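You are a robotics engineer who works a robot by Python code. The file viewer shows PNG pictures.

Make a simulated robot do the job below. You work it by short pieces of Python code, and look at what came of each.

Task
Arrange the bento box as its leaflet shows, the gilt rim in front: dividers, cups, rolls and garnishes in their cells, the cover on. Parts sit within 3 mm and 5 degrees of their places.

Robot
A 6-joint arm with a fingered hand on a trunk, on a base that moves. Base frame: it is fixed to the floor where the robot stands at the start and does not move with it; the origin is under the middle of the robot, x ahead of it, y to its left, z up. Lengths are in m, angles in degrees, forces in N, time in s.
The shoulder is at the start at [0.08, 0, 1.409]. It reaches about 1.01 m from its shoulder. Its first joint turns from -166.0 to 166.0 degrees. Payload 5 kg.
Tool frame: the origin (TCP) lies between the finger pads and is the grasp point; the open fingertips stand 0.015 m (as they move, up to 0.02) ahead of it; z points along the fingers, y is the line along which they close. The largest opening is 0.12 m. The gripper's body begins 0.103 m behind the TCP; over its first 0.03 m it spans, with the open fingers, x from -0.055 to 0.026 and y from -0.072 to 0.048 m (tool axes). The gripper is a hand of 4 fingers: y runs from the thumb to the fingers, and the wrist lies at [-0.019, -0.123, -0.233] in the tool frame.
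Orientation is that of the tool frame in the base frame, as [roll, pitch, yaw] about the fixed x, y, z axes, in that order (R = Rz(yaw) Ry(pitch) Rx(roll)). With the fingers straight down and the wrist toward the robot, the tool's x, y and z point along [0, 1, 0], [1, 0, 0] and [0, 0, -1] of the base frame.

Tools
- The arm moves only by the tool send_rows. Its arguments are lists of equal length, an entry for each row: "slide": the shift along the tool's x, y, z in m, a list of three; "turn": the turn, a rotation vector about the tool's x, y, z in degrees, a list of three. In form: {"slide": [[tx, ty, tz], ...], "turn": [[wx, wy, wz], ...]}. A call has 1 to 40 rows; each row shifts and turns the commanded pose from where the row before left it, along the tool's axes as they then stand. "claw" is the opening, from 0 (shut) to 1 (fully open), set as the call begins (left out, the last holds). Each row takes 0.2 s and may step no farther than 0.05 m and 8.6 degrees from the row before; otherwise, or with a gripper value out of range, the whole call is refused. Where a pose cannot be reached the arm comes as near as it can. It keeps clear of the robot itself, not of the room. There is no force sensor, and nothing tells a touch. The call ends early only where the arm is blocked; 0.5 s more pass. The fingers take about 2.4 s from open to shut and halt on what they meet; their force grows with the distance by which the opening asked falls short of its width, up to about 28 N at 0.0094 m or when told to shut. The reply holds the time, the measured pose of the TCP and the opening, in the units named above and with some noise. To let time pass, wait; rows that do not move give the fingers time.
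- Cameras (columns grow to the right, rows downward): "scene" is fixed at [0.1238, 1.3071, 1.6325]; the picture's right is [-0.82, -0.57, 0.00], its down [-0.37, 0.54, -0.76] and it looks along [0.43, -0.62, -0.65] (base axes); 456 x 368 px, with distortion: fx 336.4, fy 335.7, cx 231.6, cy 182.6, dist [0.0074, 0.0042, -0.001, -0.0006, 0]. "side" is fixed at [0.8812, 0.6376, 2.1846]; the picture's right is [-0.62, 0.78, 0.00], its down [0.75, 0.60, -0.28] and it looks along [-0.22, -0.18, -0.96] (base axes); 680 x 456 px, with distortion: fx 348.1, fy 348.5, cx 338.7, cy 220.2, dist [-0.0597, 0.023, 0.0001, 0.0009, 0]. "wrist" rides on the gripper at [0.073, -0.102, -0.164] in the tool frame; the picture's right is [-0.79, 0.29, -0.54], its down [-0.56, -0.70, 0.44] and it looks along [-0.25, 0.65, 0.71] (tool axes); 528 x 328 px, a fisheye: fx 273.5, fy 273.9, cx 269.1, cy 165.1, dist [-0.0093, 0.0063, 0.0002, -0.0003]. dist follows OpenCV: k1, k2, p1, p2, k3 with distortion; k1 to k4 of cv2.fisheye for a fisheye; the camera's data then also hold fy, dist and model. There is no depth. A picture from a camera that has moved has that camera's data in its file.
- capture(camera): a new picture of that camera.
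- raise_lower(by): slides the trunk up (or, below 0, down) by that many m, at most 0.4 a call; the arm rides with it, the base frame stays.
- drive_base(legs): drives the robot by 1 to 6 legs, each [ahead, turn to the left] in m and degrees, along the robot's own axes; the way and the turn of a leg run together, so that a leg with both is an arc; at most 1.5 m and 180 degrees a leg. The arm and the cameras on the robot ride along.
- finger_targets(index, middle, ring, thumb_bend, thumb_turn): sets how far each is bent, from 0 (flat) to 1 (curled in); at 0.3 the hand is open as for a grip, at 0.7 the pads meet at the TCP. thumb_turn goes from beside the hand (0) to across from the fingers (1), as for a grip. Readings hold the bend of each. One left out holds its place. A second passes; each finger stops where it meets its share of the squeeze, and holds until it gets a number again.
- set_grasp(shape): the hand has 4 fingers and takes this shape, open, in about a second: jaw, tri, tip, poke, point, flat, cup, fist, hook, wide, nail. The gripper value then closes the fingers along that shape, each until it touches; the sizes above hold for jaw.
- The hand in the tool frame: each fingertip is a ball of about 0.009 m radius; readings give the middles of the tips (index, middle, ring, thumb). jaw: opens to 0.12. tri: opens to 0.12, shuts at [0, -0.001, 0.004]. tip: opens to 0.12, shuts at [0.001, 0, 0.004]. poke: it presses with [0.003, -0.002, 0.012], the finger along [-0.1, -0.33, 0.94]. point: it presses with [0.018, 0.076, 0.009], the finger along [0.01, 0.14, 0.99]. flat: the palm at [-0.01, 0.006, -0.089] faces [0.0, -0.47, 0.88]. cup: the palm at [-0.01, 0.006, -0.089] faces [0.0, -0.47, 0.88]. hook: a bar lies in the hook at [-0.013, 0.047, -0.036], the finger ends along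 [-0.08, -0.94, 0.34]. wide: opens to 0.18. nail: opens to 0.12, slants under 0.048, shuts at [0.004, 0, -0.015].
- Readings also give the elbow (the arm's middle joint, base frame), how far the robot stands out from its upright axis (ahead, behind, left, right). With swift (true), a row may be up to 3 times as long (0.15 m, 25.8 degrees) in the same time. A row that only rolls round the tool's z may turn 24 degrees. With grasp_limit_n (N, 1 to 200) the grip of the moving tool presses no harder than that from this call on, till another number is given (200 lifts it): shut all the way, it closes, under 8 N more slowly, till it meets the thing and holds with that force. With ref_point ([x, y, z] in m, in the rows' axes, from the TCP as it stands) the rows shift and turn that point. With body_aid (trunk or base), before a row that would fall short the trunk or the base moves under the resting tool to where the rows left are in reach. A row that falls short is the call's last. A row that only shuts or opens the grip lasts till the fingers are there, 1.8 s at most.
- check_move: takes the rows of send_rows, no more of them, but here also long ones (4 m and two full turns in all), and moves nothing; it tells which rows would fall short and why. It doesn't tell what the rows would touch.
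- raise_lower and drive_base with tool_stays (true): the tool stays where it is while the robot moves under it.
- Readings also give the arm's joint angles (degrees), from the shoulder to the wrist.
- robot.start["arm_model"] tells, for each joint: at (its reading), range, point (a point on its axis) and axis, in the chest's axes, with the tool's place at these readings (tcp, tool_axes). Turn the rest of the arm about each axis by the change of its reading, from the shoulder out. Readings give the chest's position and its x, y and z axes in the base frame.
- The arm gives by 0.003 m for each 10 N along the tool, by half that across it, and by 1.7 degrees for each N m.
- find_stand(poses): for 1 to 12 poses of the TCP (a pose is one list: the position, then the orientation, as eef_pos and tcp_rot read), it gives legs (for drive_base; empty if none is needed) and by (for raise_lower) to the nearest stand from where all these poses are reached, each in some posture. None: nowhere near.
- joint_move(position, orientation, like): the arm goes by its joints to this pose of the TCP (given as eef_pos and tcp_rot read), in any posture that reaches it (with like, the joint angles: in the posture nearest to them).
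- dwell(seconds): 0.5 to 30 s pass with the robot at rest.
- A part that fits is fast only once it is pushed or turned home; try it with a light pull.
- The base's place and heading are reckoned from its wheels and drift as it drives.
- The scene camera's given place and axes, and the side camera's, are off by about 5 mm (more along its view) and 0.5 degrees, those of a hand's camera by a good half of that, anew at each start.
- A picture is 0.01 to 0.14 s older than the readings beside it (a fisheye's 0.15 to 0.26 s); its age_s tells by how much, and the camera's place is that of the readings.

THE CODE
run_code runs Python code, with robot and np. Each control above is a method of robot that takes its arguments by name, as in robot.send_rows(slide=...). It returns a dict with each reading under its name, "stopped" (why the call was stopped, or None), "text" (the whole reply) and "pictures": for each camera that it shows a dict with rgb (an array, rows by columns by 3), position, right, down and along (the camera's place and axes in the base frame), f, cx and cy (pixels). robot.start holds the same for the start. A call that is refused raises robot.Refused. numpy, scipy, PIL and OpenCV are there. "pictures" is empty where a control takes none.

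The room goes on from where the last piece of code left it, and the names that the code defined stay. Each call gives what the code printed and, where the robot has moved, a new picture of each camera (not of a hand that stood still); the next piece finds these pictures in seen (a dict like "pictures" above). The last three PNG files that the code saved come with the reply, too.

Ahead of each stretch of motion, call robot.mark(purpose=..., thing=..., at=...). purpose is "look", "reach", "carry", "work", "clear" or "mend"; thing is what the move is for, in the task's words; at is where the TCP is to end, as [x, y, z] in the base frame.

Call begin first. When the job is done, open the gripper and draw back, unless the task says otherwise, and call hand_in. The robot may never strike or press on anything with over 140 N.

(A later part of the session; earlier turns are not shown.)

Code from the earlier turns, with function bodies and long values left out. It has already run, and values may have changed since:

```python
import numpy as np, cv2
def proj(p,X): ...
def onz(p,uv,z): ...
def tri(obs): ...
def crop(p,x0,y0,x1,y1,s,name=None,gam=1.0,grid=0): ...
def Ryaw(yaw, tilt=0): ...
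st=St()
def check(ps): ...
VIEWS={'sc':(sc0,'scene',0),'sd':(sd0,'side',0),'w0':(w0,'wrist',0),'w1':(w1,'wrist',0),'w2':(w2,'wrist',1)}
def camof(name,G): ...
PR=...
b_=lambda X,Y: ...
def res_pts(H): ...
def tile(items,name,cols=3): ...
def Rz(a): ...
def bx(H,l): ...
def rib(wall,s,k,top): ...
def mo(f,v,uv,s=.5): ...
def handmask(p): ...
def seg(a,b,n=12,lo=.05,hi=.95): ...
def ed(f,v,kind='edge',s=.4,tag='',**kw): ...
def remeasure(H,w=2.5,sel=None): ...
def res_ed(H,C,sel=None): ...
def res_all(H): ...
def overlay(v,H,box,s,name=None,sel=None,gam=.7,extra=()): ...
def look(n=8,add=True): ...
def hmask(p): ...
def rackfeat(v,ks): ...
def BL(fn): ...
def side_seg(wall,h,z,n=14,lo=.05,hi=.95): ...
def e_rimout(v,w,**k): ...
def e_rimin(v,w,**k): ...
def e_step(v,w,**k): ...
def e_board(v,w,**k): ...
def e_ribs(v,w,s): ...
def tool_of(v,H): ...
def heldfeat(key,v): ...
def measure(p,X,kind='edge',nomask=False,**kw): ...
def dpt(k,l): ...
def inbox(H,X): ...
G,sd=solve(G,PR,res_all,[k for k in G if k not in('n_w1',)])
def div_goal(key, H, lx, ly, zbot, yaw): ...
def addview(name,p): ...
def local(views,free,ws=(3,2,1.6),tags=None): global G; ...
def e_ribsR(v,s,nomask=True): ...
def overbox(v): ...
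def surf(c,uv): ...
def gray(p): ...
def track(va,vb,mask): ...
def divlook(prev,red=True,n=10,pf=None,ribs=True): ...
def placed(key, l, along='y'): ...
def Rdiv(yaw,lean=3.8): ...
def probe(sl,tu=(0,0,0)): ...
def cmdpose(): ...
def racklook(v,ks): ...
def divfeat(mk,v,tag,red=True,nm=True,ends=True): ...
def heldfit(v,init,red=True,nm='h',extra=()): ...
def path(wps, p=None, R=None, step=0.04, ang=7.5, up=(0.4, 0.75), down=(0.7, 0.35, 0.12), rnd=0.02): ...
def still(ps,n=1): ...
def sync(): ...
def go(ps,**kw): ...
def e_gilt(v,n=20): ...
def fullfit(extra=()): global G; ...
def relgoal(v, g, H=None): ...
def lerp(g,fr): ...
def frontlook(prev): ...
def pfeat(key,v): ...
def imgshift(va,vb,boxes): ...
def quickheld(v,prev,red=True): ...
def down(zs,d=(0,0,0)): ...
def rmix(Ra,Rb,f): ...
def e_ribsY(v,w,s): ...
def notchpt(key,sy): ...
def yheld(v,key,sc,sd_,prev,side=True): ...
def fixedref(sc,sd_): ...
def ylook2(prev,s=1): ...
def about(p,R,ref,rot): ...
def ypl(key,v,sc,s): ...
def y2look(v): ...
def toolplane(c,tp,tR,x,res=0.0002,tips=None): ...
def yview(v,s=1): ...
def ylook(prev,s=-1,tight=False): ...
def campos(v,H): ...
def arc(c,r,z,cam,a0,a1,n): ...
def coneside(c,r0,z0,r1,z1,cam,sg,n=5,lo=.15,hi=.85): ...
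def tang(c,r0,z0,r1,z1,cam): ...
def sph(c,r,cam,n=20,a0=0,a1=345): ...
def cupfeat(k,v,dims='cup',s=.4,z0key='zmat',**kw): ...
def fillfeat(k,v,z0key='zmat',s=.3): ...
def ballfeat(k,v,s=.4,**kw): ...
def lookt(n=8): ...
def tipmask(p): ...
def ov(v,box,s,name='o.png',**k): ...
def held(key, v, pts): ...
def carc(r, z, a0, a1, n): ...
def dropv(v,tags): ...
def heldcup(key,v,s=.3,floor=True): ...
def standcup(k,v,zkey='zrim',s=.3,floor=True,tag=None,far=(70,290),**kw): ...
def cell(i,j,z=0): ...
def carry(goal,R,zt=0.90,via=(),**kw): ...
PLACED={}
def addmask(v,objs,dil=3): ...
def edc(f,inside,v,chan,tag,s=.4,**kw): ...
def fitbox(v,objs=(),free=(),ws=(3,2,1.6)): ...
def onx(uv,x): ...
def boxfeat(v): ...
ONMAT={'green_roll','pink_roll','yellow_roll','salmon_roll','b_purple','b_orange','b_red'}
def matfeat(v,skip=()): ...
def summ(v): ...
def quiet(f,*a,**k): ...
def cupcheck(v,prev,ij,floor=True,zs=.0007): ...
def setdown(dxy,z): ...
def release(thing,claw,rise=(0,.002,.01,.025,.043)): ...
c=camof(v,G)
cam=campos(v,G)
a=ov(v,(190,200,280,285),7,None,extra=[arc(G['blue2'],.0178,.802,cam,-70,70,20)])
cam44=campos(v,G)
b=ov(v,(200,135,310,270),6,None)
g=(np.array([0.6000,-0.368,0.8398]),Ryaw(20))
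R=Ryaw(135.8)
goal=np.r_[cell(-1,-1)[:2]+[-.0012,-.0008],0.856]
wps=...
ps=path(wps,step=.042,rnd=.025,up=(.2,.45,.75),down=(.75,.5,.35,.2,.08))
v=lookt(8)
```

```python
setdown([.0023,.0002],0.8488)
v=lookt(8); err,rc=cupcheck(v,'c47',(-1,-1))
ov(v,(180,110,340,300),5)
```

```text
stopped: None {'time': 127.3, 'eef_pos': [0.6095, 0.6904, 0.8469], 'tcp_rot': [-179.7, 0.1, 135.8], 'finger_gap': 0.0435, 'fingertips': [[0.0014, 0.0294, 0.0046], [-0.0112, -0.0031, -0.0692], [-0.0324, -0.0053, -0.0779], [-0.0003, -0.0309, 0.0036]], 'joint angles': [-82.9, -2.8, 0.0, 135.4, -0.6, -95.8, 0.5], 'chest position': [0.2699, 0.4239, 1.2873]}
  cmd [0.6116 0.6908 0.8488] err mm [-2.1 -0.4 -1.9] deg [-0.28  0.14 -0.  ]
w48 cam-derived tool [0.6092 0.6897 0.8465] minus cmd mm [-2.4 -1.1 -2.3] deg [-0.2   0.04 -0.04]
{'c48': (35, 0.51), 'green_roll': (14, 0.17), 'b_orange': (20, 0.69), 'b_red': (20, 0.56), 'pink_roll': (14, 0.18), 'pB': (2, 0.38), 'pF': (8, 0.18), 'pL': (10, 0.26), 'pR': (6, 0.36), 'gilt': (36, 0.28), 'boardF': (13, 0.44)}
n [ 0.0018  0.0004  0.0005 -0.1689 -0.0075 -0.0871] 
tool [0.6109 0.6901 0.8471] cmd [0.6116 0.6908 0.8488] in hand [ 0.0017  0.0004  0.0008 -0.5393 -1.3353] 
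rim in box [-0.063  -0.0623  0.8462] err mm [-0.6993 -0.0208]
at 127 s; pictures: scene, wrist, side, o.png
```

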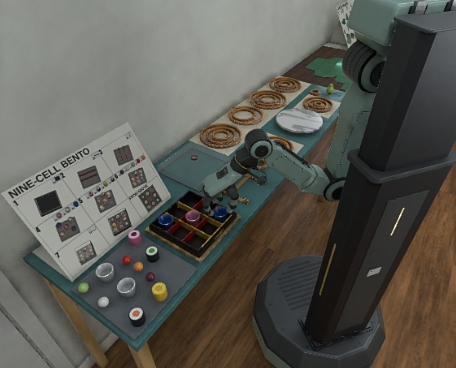

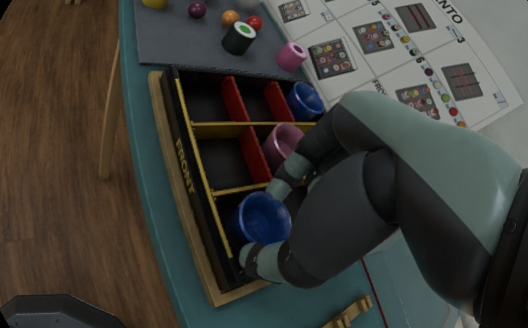

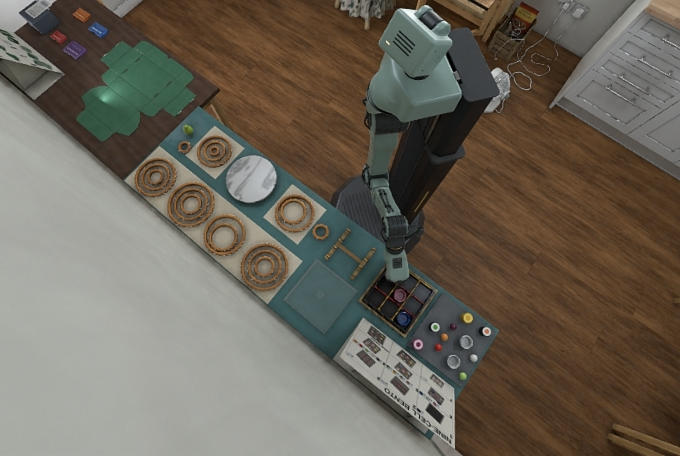

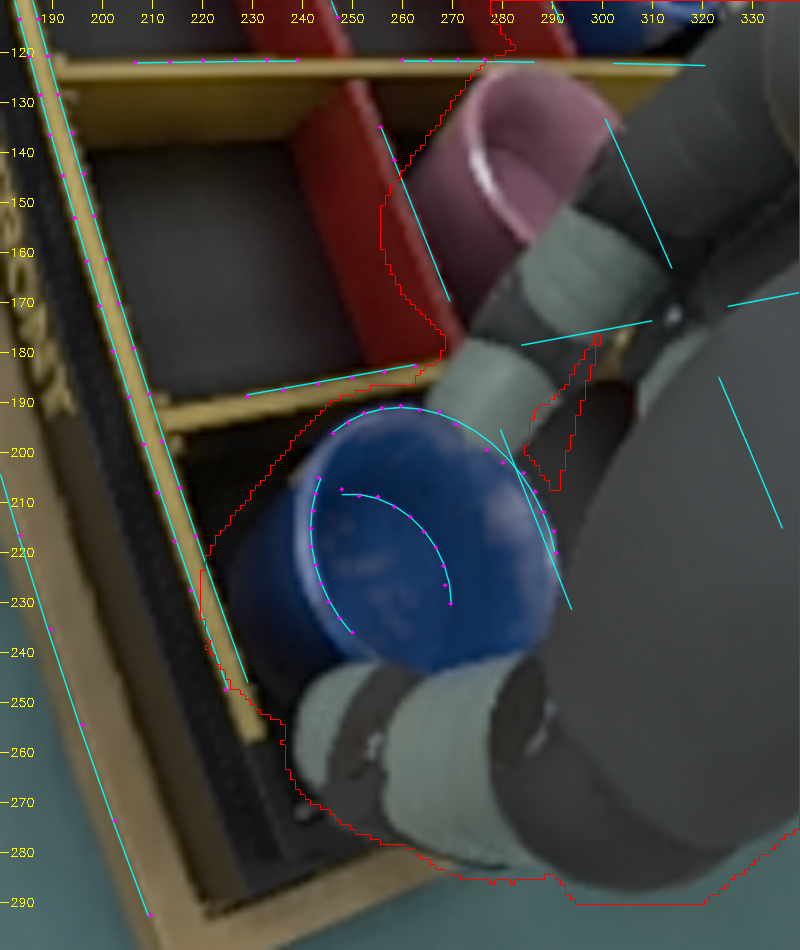

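```python
release('second blue cup',0.46)
PLACED['blue2']=(cell(-1,-1)[:2],.018,.809,.0235,.847)
va=lookt(8); crop(VIEWS[va][0],100,60,380,328,3,'w1.png',gam=.7)
def reach(goal,R,thing,claw,zt=0.895,via=()):
    robot.mark(purpose='reach',thing=thing,at=[float(x) for x in goal])
    ps=path(list(via)+[(np.r_[goal[:2],zt],R),(goal,R)],step=.04,rnd=.022,up=(.4,.75),down=(.7,.5,.33,.18,.07))
    print(len(ps)); return go(ps,claw=claw)
R=Ryaw(135.8); goal=np.r_[G['silverA']-(R@[.001,.0005,0])[:2]+[-.001,-.0003],0.8448]
reach(goal,R,'silver cup',0.53)
v=lookt(8)
key='c'+v[1:]; G[key]=np.array([.001,.0005,.001,0,0]); PR[key]=(G[key].copy(),np.array([.004,.004,.001,.3,.3])); heldcup(key,v)
local([v],[key]); ov(v,(200,160,330,290),6,'o1.png')
```

```text
stopped: None {'time': 129.8, 'eef_pos': [0.6094, 0.6893, 0.8906], 'tcp_rot': [-180.0, 0.1, 136.1], 'finger_gap': 0.0562, 'fingertips': [[0.0001, 0.0361, 0.0049], [-0.0109, -0.0039, -0.0574], [-0.033, -0.0074, -0.0658], [-0.0005, -0.0392, 0.0034]], 'joint angles': [-82.6, 1.9, 0.0, 139.6, -0.1, -104.5, -0.1], 'chest position': [0.2699, 0.4239, 1.2872]}
  cmd [0.6116 0.6908 0.8918] err mm [-2.2 -1.5 -1.2] deg [-0.07 -0.07  0.3 ]
w49 cam-derived tool [0.6098 0.6891 0.8908] minus cmd mm [-1.8 -1.7 -1. ] deg [-0.06 -0.1   0.38]
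15
stopped: None {'time': 133.2, 'eef_pos': [0.6502, 1.0491, 0.8441], 'tcp_rot': [-179.9, 0.1, 136.1], 'finger_gap': 0.0621, 'fingertips': [[-0.0005, 0.0407, 0.0039], [-0.0109, -0.0044, -0.0555], [-0.033, -0.0074, -0.0658], [0.0003, -0.0415, 0.0032]], 'joint angles': [-103.2, 39.7, 0.0, 69.9, -12.7, -74.8, 20.0], 'chest position': [0.27, 0.424, 1.2872]}
  cmd [0.6548 1.0503 0.8448] err mm [-4.6 -1.2 -0.7] deg [-0.14 -0.    0.3 ]
w50 cam-derived tool [0.6526 1.0491 0.842 ] minus cmd mm [-2.2 -1.3 -2.8] deg [-0.22  0.03  0.41]
resid [('c50', 15, 0.05), ('c50', 10, -0.47), ('c50', 10, -0.15)]
c50 [ 0.0019 -0.0019 -0.0036 -0.9911 -1.073 ] sd [0.0002 0.0004 0.0006 0.2369 0.2597]
at 133 s; pictures: scene, wrist, side, w1.png, o1.png
```

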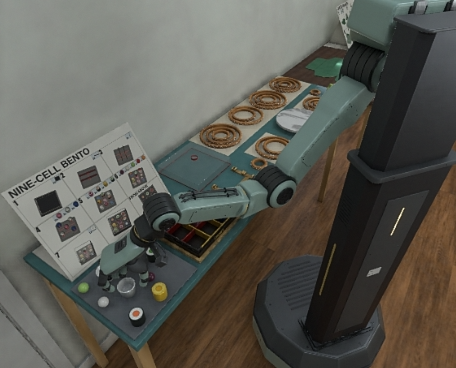

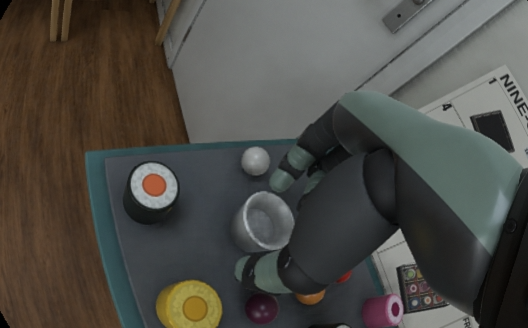

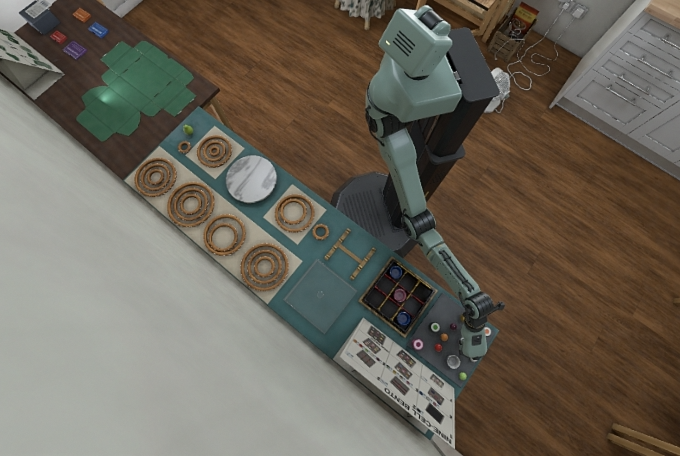

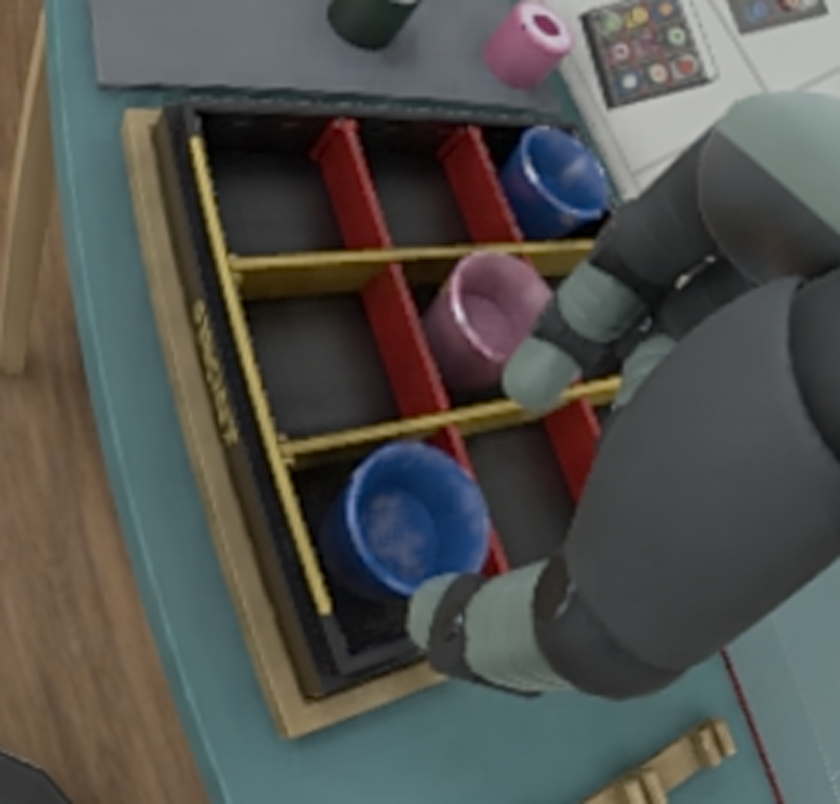

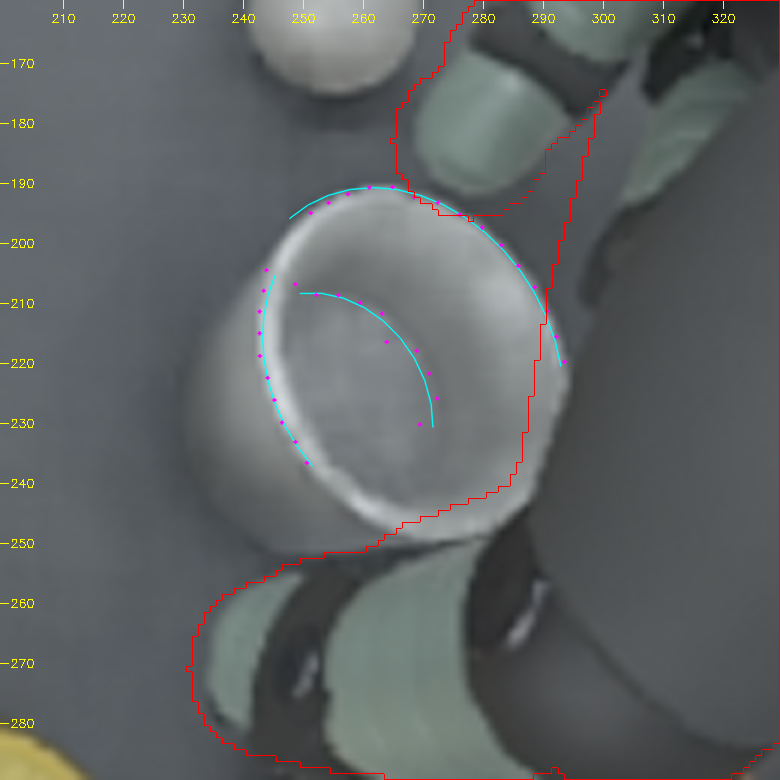

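```python
v='w50'; dropv(v,['c50']); PR['n_'+v]=(np.zeros(6),np.array([.0015]*3+[.12]*3))
ONMAT|={'b_white','b_green'}
matfeat(v); quiet(local,[v],['n_'+v]); summ(v)
tp,tR=tool_of(v,G); h=(np.r_[G['silverA'],G['zrim']]-tp)@tR; print(tp,h)
def heldcup(key,v,s=.3,floor=True):
    ed(held(key,v,lambda H:carc(H['cupm'][0],0,75,205,16)),v,tag=key,s=s,nomask=True,w=2.)
    ed(held(key,v,lambda H:carc(H['cupm'][1],0,-15,55,10)),v,tag=key,s=s,nomask=True,w=2.,chan=NEAR,mincon=6)
    if floor: ed(held(key,v,lambda H:carc(H['cupm'][2],H['cupm'][3],105,215,10)),v,tag=key,s=s*2,nomask=True,w=2.,mincon=3)
c=camof(v,G); G['c50']=np.r_[h,0,0]; uv=proj(c,held('c50',v,carc(.02,0,-15,55,10))(G)); t=uv[-1]-uv[0]; n=np.array([t[1],-t[0]])
NEAR=np.array([.4,.5,.1])*(-np.sign(n@(proj(c,tp+tR@h)[0]-uv.mean(0)))); print(NEAR)
PR['c50']=(G['c50'].copy(),np.array([.004,.004,.001,.3,.3])); heldcup('c50',v)
local([v],['c50'],tags=['c50']); ov(v,(200,160,330,290),6,'o1.png')
```

```text
{'yellow_roll': (14, 0.3), 'salmon_roll': (14, 0.2), 'pink_roll': (14, 0.2), 'b_white': (20, 0.57), 'b_purple': (16, 0.96)}
[0.6525 1.0511 0.8436] [-0.0017  0.0024  0.0008]
[0.4 0.5 0.1]
resid [('c50', 16, -0.0), ('c50', 10, -0.04), ('c50', 10, -0.1)]
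c50 [-0.001   0.0019  0.0003  0.001  -0.23  ] sd [0.0002 0.0004 0.0006 0.2331 0.2485]
at 133 s; pictures: o1.png
```

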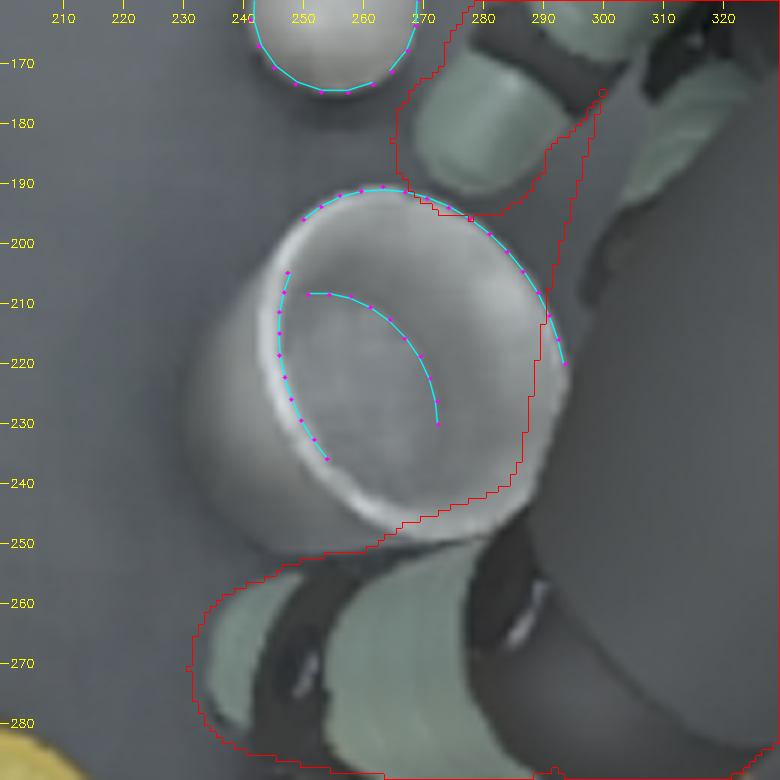

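```python
r=go([(st.p,st.R)],claw=0,grasp_limit_n=6)
v=lookt(8)
key='c'+v[1:]; G[key]=G['c50'].copy(); G[key][1]=.0005; PR[key]=(G[key].copy(),np.array([.004,.004,.0007,.5,.5])); heldcup(key,v)
local([v],[key]); ov(v,(200,160,330,290),6,'o1.png')
assert 0.039<r['finger_gap']<0.047
R=Ryaw(135.8); goal=np.r_[(cell(-1,1)-R@G[key][:3])[:2]+[-.0003,0],0.856]
robot.mark(purpose='carry',thing='silver cup',at=[float(goal[0]),float(goal[1]),0.847])
ps=carry(goal,R,zt=0.90,step=.034,up=(.25,.5,.8),down=(.7,.45,.25,.1),rnd=.016)
print(len(ps))
go(still(ps))
v=lookt(8); err,rc=cupcheck(v,key,(-1,1)); ov(v,(130,100,380,328),4)
```

```text
stopped: None {'time': 134.7, 'eef_pos': [0.65, 1.0491, 0.8441], 'tcp_rot': [-179.9, 0.1, 136.1], 'finger_gap': 0.0425, 'fingertips': [[0.0001, 0.0303, 0.0054], [-0.0111, -0.004, -0.0584], [-0.0331, -0.0067, -0.0679], [0.0003, -0.0309, 0.003]], 'joint angles': [-103.2, 39.6, 0.0, 70.0, -12.7, -74.9, 20.0], 'chest position': [0.27, 0.4241, 1.2872]}
  cmd [0.6548 1.0503 0.8448] err mm [-4.8 -1.2 -0.7] deg [-0.14 -0.    0.3 ]
w51 cam-derived tool [0.6524 1.0491 0.842 ] minus cmd mm [-2.4 -1.3 -2.8] deg [-0.23  0.01  0.42]
resid [('c51', 16, 0.02), ('c51', 10, 0.01), ('c51', 9, 0.06)]
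c51 [-0.0016  0.001   0.0003  0.4785 -0.9788] sd [0.0002 0.0004 0.0006 0.3014 0.3428]
14
stopped: None {'time': 138.1, 'eef_pos': [0.6054, 0.8172, 0.8543], 'tcp_rot': [180.0, 0.1, 136.2], 'finger_gap': 0.0398, 'fingertips': [[0.0006, 0.0285, 0.0048], [-0.0107, -0.0036, -0.0699], [-0.0336, -0.0058, -0.0777], [-0.0003, -0.03, 0.0052]], 'joint angles': [-95.9, 10.5, 0.0, 120.4, -8.1, -94.6, 10.0], 'chest position': [0.2699, 0.4239, 1.2873]}
  cmd [0.6066 0.8167 0.856 ] err mm [-1.2  0.5 -1.7] deg [-0.07 -0.07  0.4 ]
w52 cam-derived tool [0.6058 0.8164 0.8531] minus cmd mm [-0.8 -0.4 -2.9] deg [-0.16 -0.02  0.42]
{'c52': (35, 0.37), 'yellow_roll': (14, 0.59), 'b_red': (20, 0.34), 'b_green': (19, 0.74), 'b_orange': (20, 0.28), 'b_white': (20, 0.52), 'b_purple': (20, 0.28), 'green_roll': (14, 0.18), 'pB': (5, 0.22), 'pF': (1, 0.29), 'pR': (13, 0.31), 'gilt': (22, 0.35), 'boardL': (6, 0.25), 'boardF': (6, 0.47)}
n [0.0013 0.0011 0.0008 0.0119 0.038  0.0093] 
tool [0.6071 0.8175 0.8538] cmd [0.6066 0.8167 0.856 ] in hand [-0.0012  0.0005  0.0003  0.5418 -0.0724] 
rim in box [-0.0629  0.0632  0.8535] err mm [-0.5639  0.8852]
at 138 s; pictures: scene, wrist, side, o1.png, o.png
```

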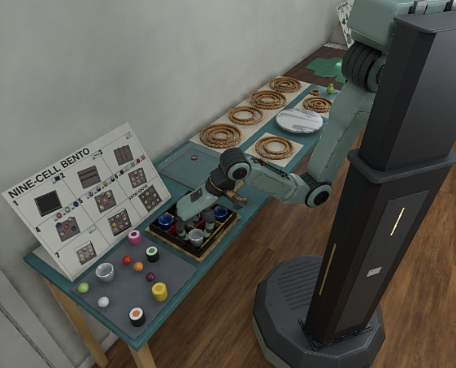

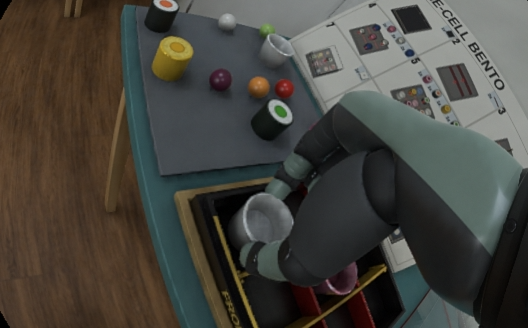

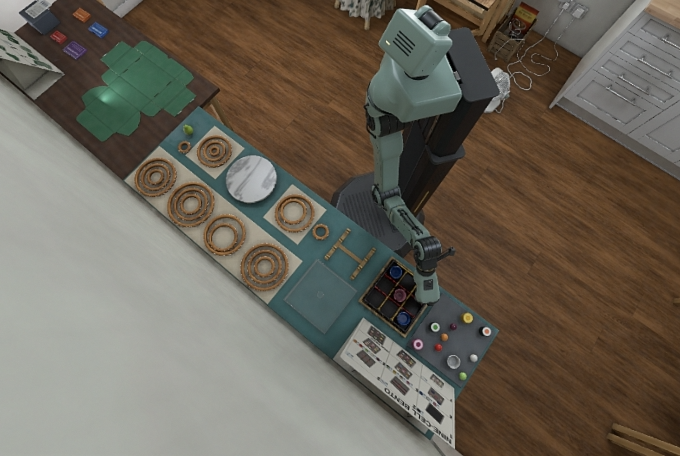

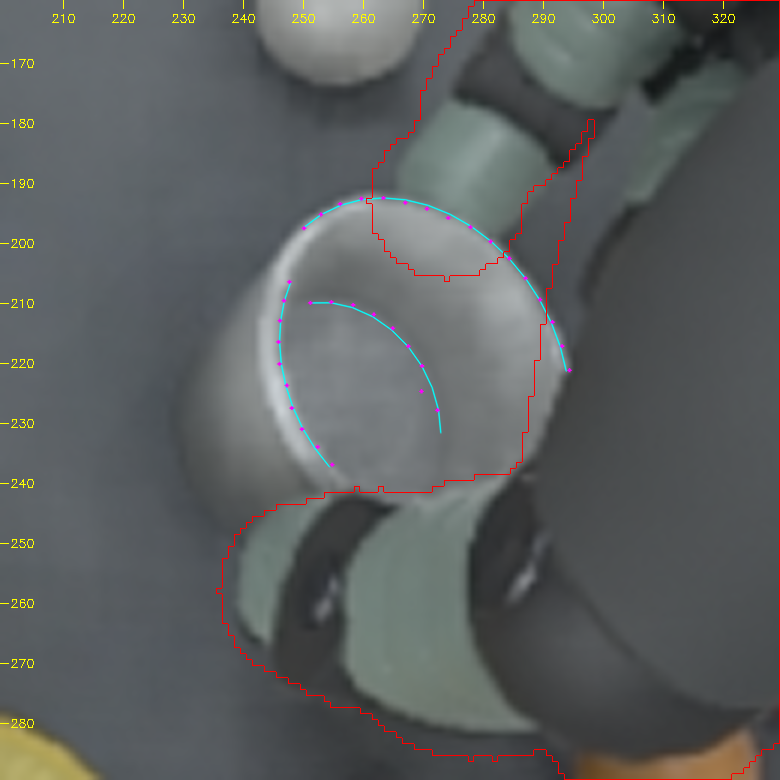

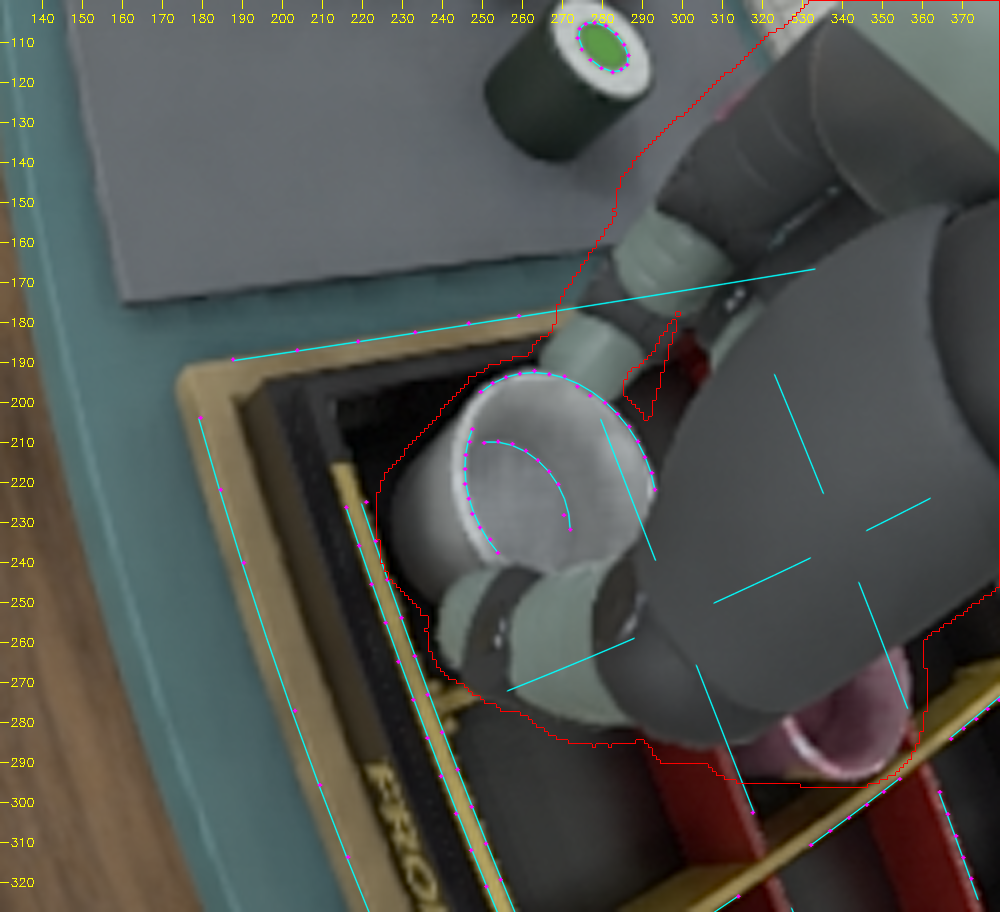

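```python
setdown([.0006,-.0008],0.8485)
v=lookt(8); err,rc=cupcheck(v,'c52',(-1,1))
ok=np.linalg.norm(err)<.0014
if ok:
    release('silver cup',0.46)
    PLACED['silverA']=(cell(-1,1)[:2],.018,.809,.0235,.847)
    va=lookt(8); crop(VIEWS[va][0],130,100,410,328,3,'w1.png',gam=.7)
    R=Ryaw(135.8); goal=np.r_[G['silverB']-(R@[.0005,.0005,0])[:2]+[0,-.0003],0.8452]
    reach(goal,R,'second silver cup',0.53)
    v=lookt(8); PR['n_'+v]=(np.zeros(6),np.array([.0015]*3+[.12]*3)); matfeat(v); quiet(local,[v],['n_'+v]); summ(v)
    tp,tR=tool_of(v,G); h=(np.r_[G['silverB'],G['zrim']]-tp)@tR; print(tp,h)
    key='c'+v[1:]; G[key]=np.r_[h,0,0]; PR[key]=(G[key].copy(),np.array([.004,.004,.001,.3,.3])); heldcup(key,v)
    local([v],[key],tags=[key]); ov(v,(200,160,330,290),6,'o1.png')
```

```text
stopped: None {'time': 138.9, 'eef_pos': [0.6055, 0.816, 0.8478], 'tcp_rot': [-179.9, 0.1, 136.2], 'finger_gap': 0.0398, 'fingertips': [[0.0006, 0.0285, 0.0048], [-0.0107, -0.0036, -0.0699], [-0.0336, -0.0058, -0.0777], [-0.0003, -0.03, 0.0052]], 'joint angles': [-95.9, 9.8, 0.0, 119.9, -8.1, -93.6, 10.1], 'chest position': [0.2699, 0.4239, 1.2873]}
  cmd [0.6072 0.8159 0.8485] err mm [-1.7  0.1 -0.7] deg [-0.14 -0.    0.4 ]
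w53 cam-derived tool [0.6055 0.8161 0.8468] minus cmd mm [-1.7  0.1 -1.7] deg [-0.18 -0.11  0.35]
{'c53': (34, 0.56), 'yellow_roll': (14, 0.55), 'b_red': (19, 0.5), 'b_green': (19, 0.76), 'b_orange': (20, 0.33), 'b_white': (20, 0.57), 'b_purple': (20, 0.22), 'green_roll': (14, 0.21), 'pB': (6, 0.3), 'pF': (1, 0.34), 'pR': (13, 0.31), 'gilt': (19, 0.26), 'boardL': (6, 0.19), 'boardF': (6, 0.45)}
n [0.0014 0.0003 0.0012 0.0035 0.1351 0.0754] 
tool [0.6069 0.8163 0.848 ] cmd [0.6072 0.8159 0.8485] in hand [-0.0014  0.0008  0.0005  0.5038 -0.1527] 
rim in box [-0.0628  0.0621  0.8475] err mm [-0.475  -0.2339]
stopped: None {'time': 141.6, 'eef_pos': [0.6054, 0.8167, 0.8905], 'tcp_rot': [-180.0, 0.1, 136.1], 'finger_gap': 0.0545, 'fingertips': [[-0.0005, 0.0373, 0.0049], [-0.0114, -0.0038, -0.0563], [-0.0334, -0.0078, -0.0653], [0.0005, -0.0381, 0.0035]], 'joint angles': [-95.9, 13.5, 0.0, 123.6, -8.2, -100.8, 9.1], 'chest position': [0.2697, 0.4239, 1.2872]}
  cmd [0.6072 0.8159 0.8915] err mm [-1.8  0.8 -1. ] deg [-0.07 -0.07  0.3 ]
w54 cam-derived tool [0.6045 0.8156 0.8883] minus cmd mm [-2.7 -0.3 -3.2] deg [-0.04 -0.06  0.43]
13
stopped: None {'time': 144.4, 'eef_pos': [0.7429, 1.0507, 0.845], 'tcp_rot': [-179.9, 0.1, 136.1], 'finger_gap': 0.0619, 'fingertips': [[0.0005, 0.0409, 0.0043], [-0.0114, -0.0038, -0.0563], [-0.0334, -0.0078, -0.0653], [0.0004, -0.0415, 0.0043]], 'joint angles': [-96.1, 47.4, 0.0, 55.5, -8.9, -67.0, 14.3], 'chest position': [0.27, 0.424, 1.2873]}
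  cmd [0.7422 1.0514 0.8452] err mm [ 0.7 -0.7 -0.2] deg [-0.14 -0.    0.3 ]
w55 cam-derived tool [0.742  1.0508 0.8439] minus cmd mm [-0.2 -0.6 -1.3] deg [-0.22 -0.11  0.41]
{'salmon_roll': (14, 0.19), 'b_red': (17, 0.58), 'b_green': (20, 0.86), 'b_white': (20, 0.76)}
[0.742  1.0525 0.8455] [-0.0002  0.0001  0.0026]
resid [('c55', 16, -0.01), ('c55', 10, -0.06), ('c55', 9, -0.23)]
c55 [ 0.0008 -0.0005  0.0017 -0.1059 -0.1124] sd [0.0002 0.0004 0.0006 0.2392 0.2526]
at 144 s; pictures: scene, wrist, side, w1.png, o1.png
```

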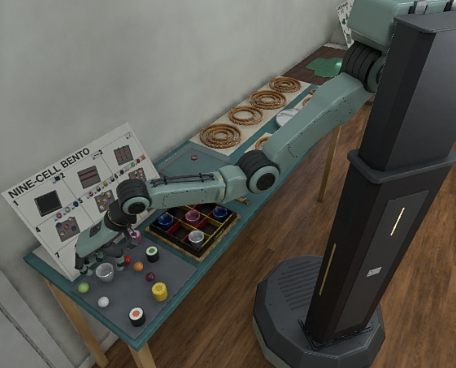

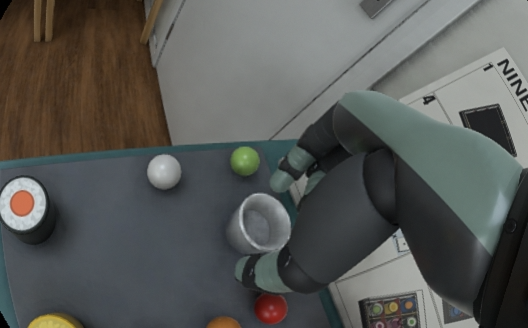

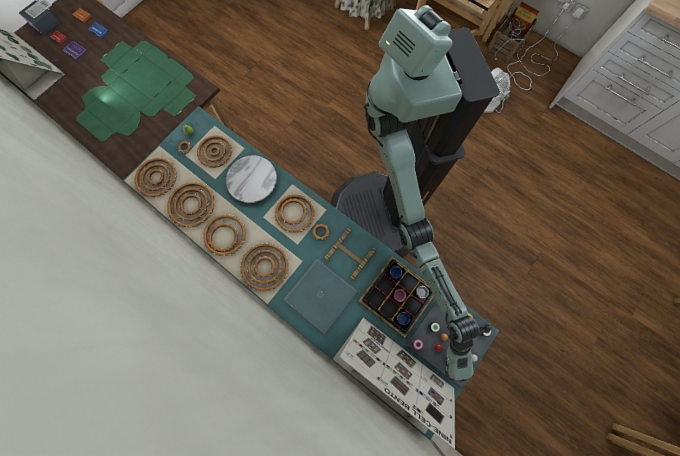

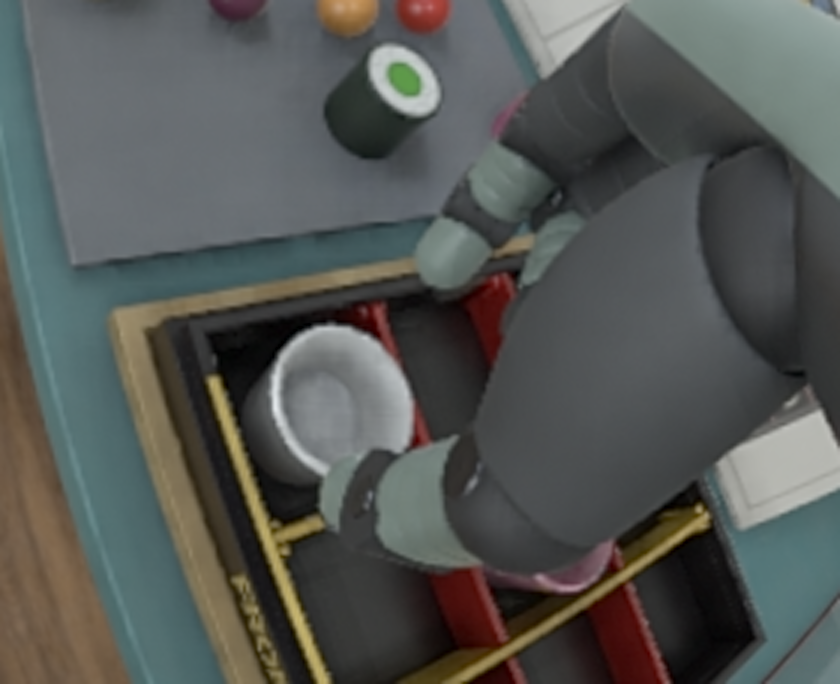

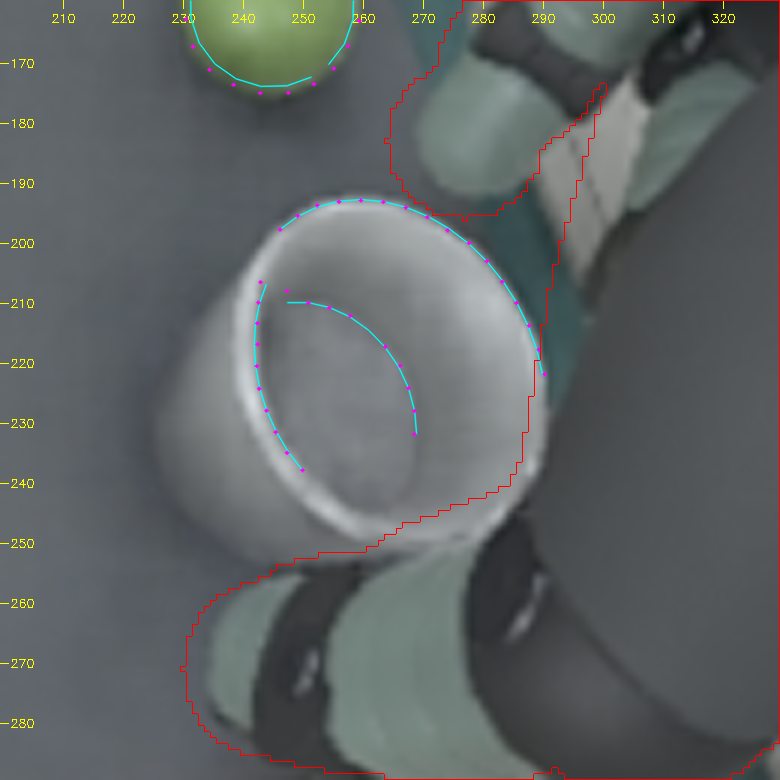

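```python
r=go([(st.p,st.R)],claw=0,grasp_limit_n=6)
v=lookt(8)
key='c'+v[1:]; G[key]=G['c55'].copy(); G[key][1]=.0005; PR[key]=(G[key].copy(),np.array([.004,.004,.0007,.5,.5])); heldcup(key,v)
local([v],[key])
assert 0.039<r['finger_gap']<0.047
R=Ryaw(135.8); goal=np.r_[(cell(1,-1)-R@G[key][:3])[:2]+[-.0008,0],0.857]
robot.mark(purpose='carry',thing='second silver cup',at=[float(goal[0]),float(goal[1]),0.848])
ps=carry(goal,R,zt=0.907,step=.036,up=(.25,.5,.8),down=(.7,.45,.25,.1),rnd=.016)
print(len(ps)); print(np.array([p for p,_ in ps])[[0,1,2,3,-6,-5,-4,-3,-2,-1]])
go(still(ps))
v=lookt(8); err,rc=cupcheck(v,key,(1,-1)); ov(v,(40,70,380,328),4)
```

```text
stopped: None {'time': 145.9, 'eef_pos': [0.7408, 1.0522, 0.845], 'tcp_rot': [-179.9, 0.1, 136.1], 'finger_gap': 0.0414, 'fingertips': [[-0.0002, 0.0292, 0.005], [-0.0123, -0.0036, -0.0583], [-0.0326, -0.0079, -0.0686], [-0.0004, -0.0303, 0.0041]], 'joint angles': [-96.2, 47.2, 0.0, 55.7, -8.9, -67.0, 14.4], 'chest position': [0.27, 0.4241, 1.2873]}
  cmd [0.7422 1.0514 0.8452] err mm [-1.4  0.8 -0.2] deg [-0.14 -0.    0.3 ]
w56 cam-derived tool [0.7409 1.0519 0.8429] minus cmd mm [-1.4  0.5 -2.3] deg [-0.15 -0.06  0.36]
resid [('c56', 16, -0.0), ('c56', 10, 0.02), ('c56', 9, -0.12)]
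c56 [-0.0001  0.0008  0.0014  0.3209 -0.601 ] sd [0.0002 0.0004 0.0006 0.3016 0.3487]
18
[[0.7422 1.0514 0.8536]
 [0.7422 1.0514 0.8703]
 [0.7422 1.0504 0.8961]
 [0.7417 1.0278 0.907 ]
 [0.7348 0.7264 0.907 ]
 [0.7341 0.6973 0.9025]
 [0.734  0.6926 0.8838]
 [0.734  0.6926 0.8687]
 [0.734  0.6926 0.8603]
 [0.734  0.6926 0.857 ]]
stopped: None {'time': 149.9, 'eef_pos': [0.734, 0.6918, 0.8546], 'tcp_rot': [-179.9, 0.1, 136.1], 'finger_gap': 0.0396, 'fingertips': [[0.001, 0.0291, 0.0047], [-0.012, -0.0031, -0.0691], [-0.0329, -0.0057, -0.0783], [-0.0004, -0.0303, 0.0041]], 'joint angles': [-69.7, 10.1, 0.0, 121.0, 7.7, -94.8, -9.8], 'chest position': [0.2699, 0.4239, 1.2873]}
  cmd [0.734  0.6926 0.857 ] err mm [-0.  -0.8 -2.4] deg [-0.14 -0.    0.3 ]
w57 cam-derived tool [0.733  0.6919 0.8536] minus cmd mm [-1.1 -0.7 -3.4] deg [-0.17 -0.1   0.46]
{'c57': (33, 0.51), 'pink_roll': (14, 0.15), 'green_roll': (14, 0.24), 'pB': (10, 0.21), 'pF': (18, 0.16), 'pL': (6, 0.56), 'pR': (18, 0.22), 'gilt': (40, 0.3), 'boardF': (12, 1.07)}
n [ 0.0027  0.0006 -0.0003  0.1534  0.1495  0.1275] 
tool [0.7356 0.6925 0.8534] cmd [0.734  0.6926 0.857 ] in hand [ 0.0001  0.0013  0.0014  1.5873 -2.5239] 
rim in box [ 0.0635 -0.062   0.852 ] err mm [1.1995 0.2574]
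at 150 s; pictures: scene, wrist, side, o.png
```

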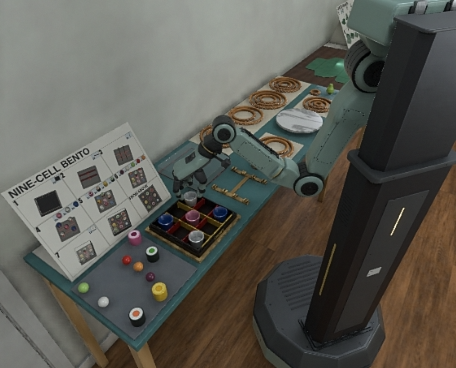

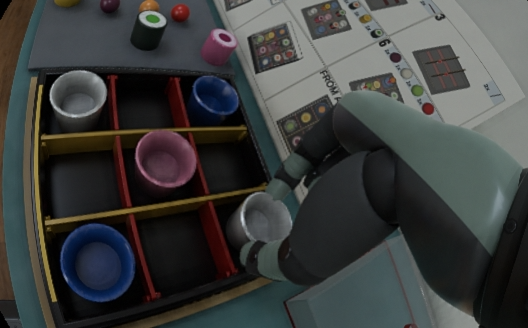

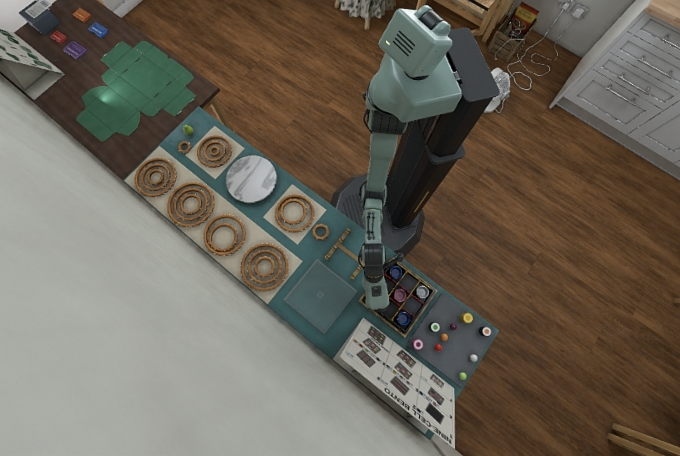

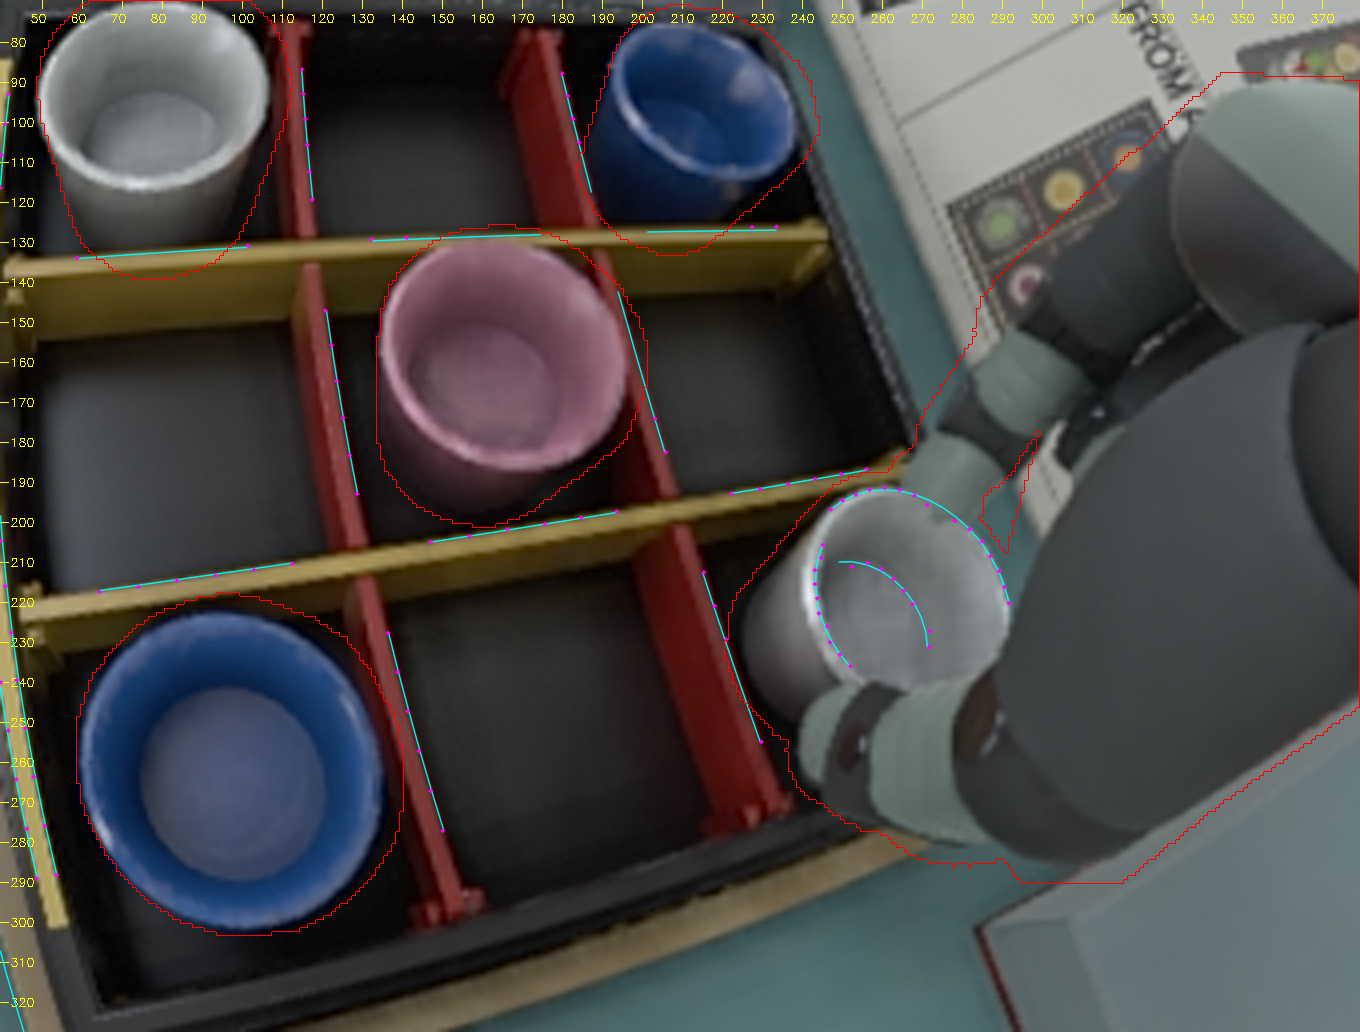

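```python
v='w57'; dropv(v,['boardF']); quiet(local,[v],['n_'+v,'c57']); summ(v)
tp,tR=tool_of(v,G); print('held',inbox(G,tp+tR@G['c57'][:3]),G['c57'])
G['P_blue2']=cell(-1,-1)[:2].copy(); G['P_silverA']=cell(-1,1)[:2].copy()
cam=campos(v,G)
for k in ('P_pink','P_blue1','P_silverA'): standcup(k,v,'zbox',nomask=True,floor=False)
ed(lambda H:arc(H['P_blue2'],H['cupm'][0],H['zbox'],cam,0,345,24),v,tag='P_blue2',s=.3,w=2.,nomask=True)
KS=['P_pink','P_blue1','P_silverA','P_blue2']
for vv,k,far in (('w49','P_blue2',(75,235)),('w54','P_silverA',(75,235))):
    PR['n_'+vv]=(np.zeros(6),np.array([.002]*3+[.15]*3)); addmask(vv,list(PLACED.values())); matfeat(vv); boxfeat(vv); quiet(local,[vv],['n_'+vv]); summ(vv)
    standcup(k,vv,'zbox',nomask=True,far=far,floor=False)
for views in (['w57'],['w38','w44','w49','w54'],['w38','w44','w49','w54','w57']):
    quiet(local,views,KS+['zbox'],tags=KS); print(views,'zbox',round(G['zbox'],4),{k:(inbox(G,np.r_[G[k],0])[:2]*1000).round(1).tolist() for k in KS})
ov(v,(40,60,300,310),5)
```

```text
{'c57': (33, 0.51), 'pink_roll': (14, 0.11), 'green_roll': (14, 0.26), 'pB': (10, 0.17), 'pF': (18, 0.19), 'pL': (6, 0.55), 'pR': (18, 0.24), 'gilt': (40, 0.25)}
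held [ 0.0635 -0.062   0.8519] [ 0.0001  0.0014  0.0014  1.6483 -2.4537]
{'b_red': (20, 0.37), 'pink_roll': (14, 0.22), 'b_orange': (20, 0.51), 'b_purple': (20, 0.44), 'green_roll': (14, 0.21), 'pB': (1, 0.37), 'pF': (6, 0.12), 'pL': (7, 0.44), 'pR': (8, 0.21), 'gilt': (37, 0.22), 'boardF': (14, 1.0)}
{'yellow_roll': (14, 0.52), 'salmon_roll': (14, 0.18), 'b_red': (20, 0.36), 'b_green': (20, 0.66), 'b_orange': (20, 0.26), 'b_white': (20, 0.59), 'b_purple': (20, 0.26), 'green_roll': (14, 0.19), 'pB': (5, 0.37), 'pF': (1, 0.12), 'pR': (13, 0.36), 'gilt': (20, 0.21), 'boardL': (7, 0.14), 'boardF': (7, 0.36)}
['w57'] zbox 0.847 {'P_pink': [0.1, 0.2], 'P_blue1': [61.1, 60.9], 'P_silverA': [-62.4, 60.7], 'P_blue2': [-61.5, -62.6]}
['w38', 'w44', 'w49', 'w54'] zbox 0.8476 {'P_pink': [-0.4, 0.3], 'P_blue1': [60.8, 61.6], 'P_silverA': [-64.3, 62.2], 'P_blue2': [-63.4, -63.0]}
['w38', 'w44', 'w49', 'w54', 'w57'] zbox 0.8457 {'P_pink': [0.8, 0.7], 'P_blue1': [62.1, 62.1], 'P_silverA': [-62.7, 62.0], 'P_blue2': [-61.6, -62.5]}
at 150 s; pictures: o.png
```

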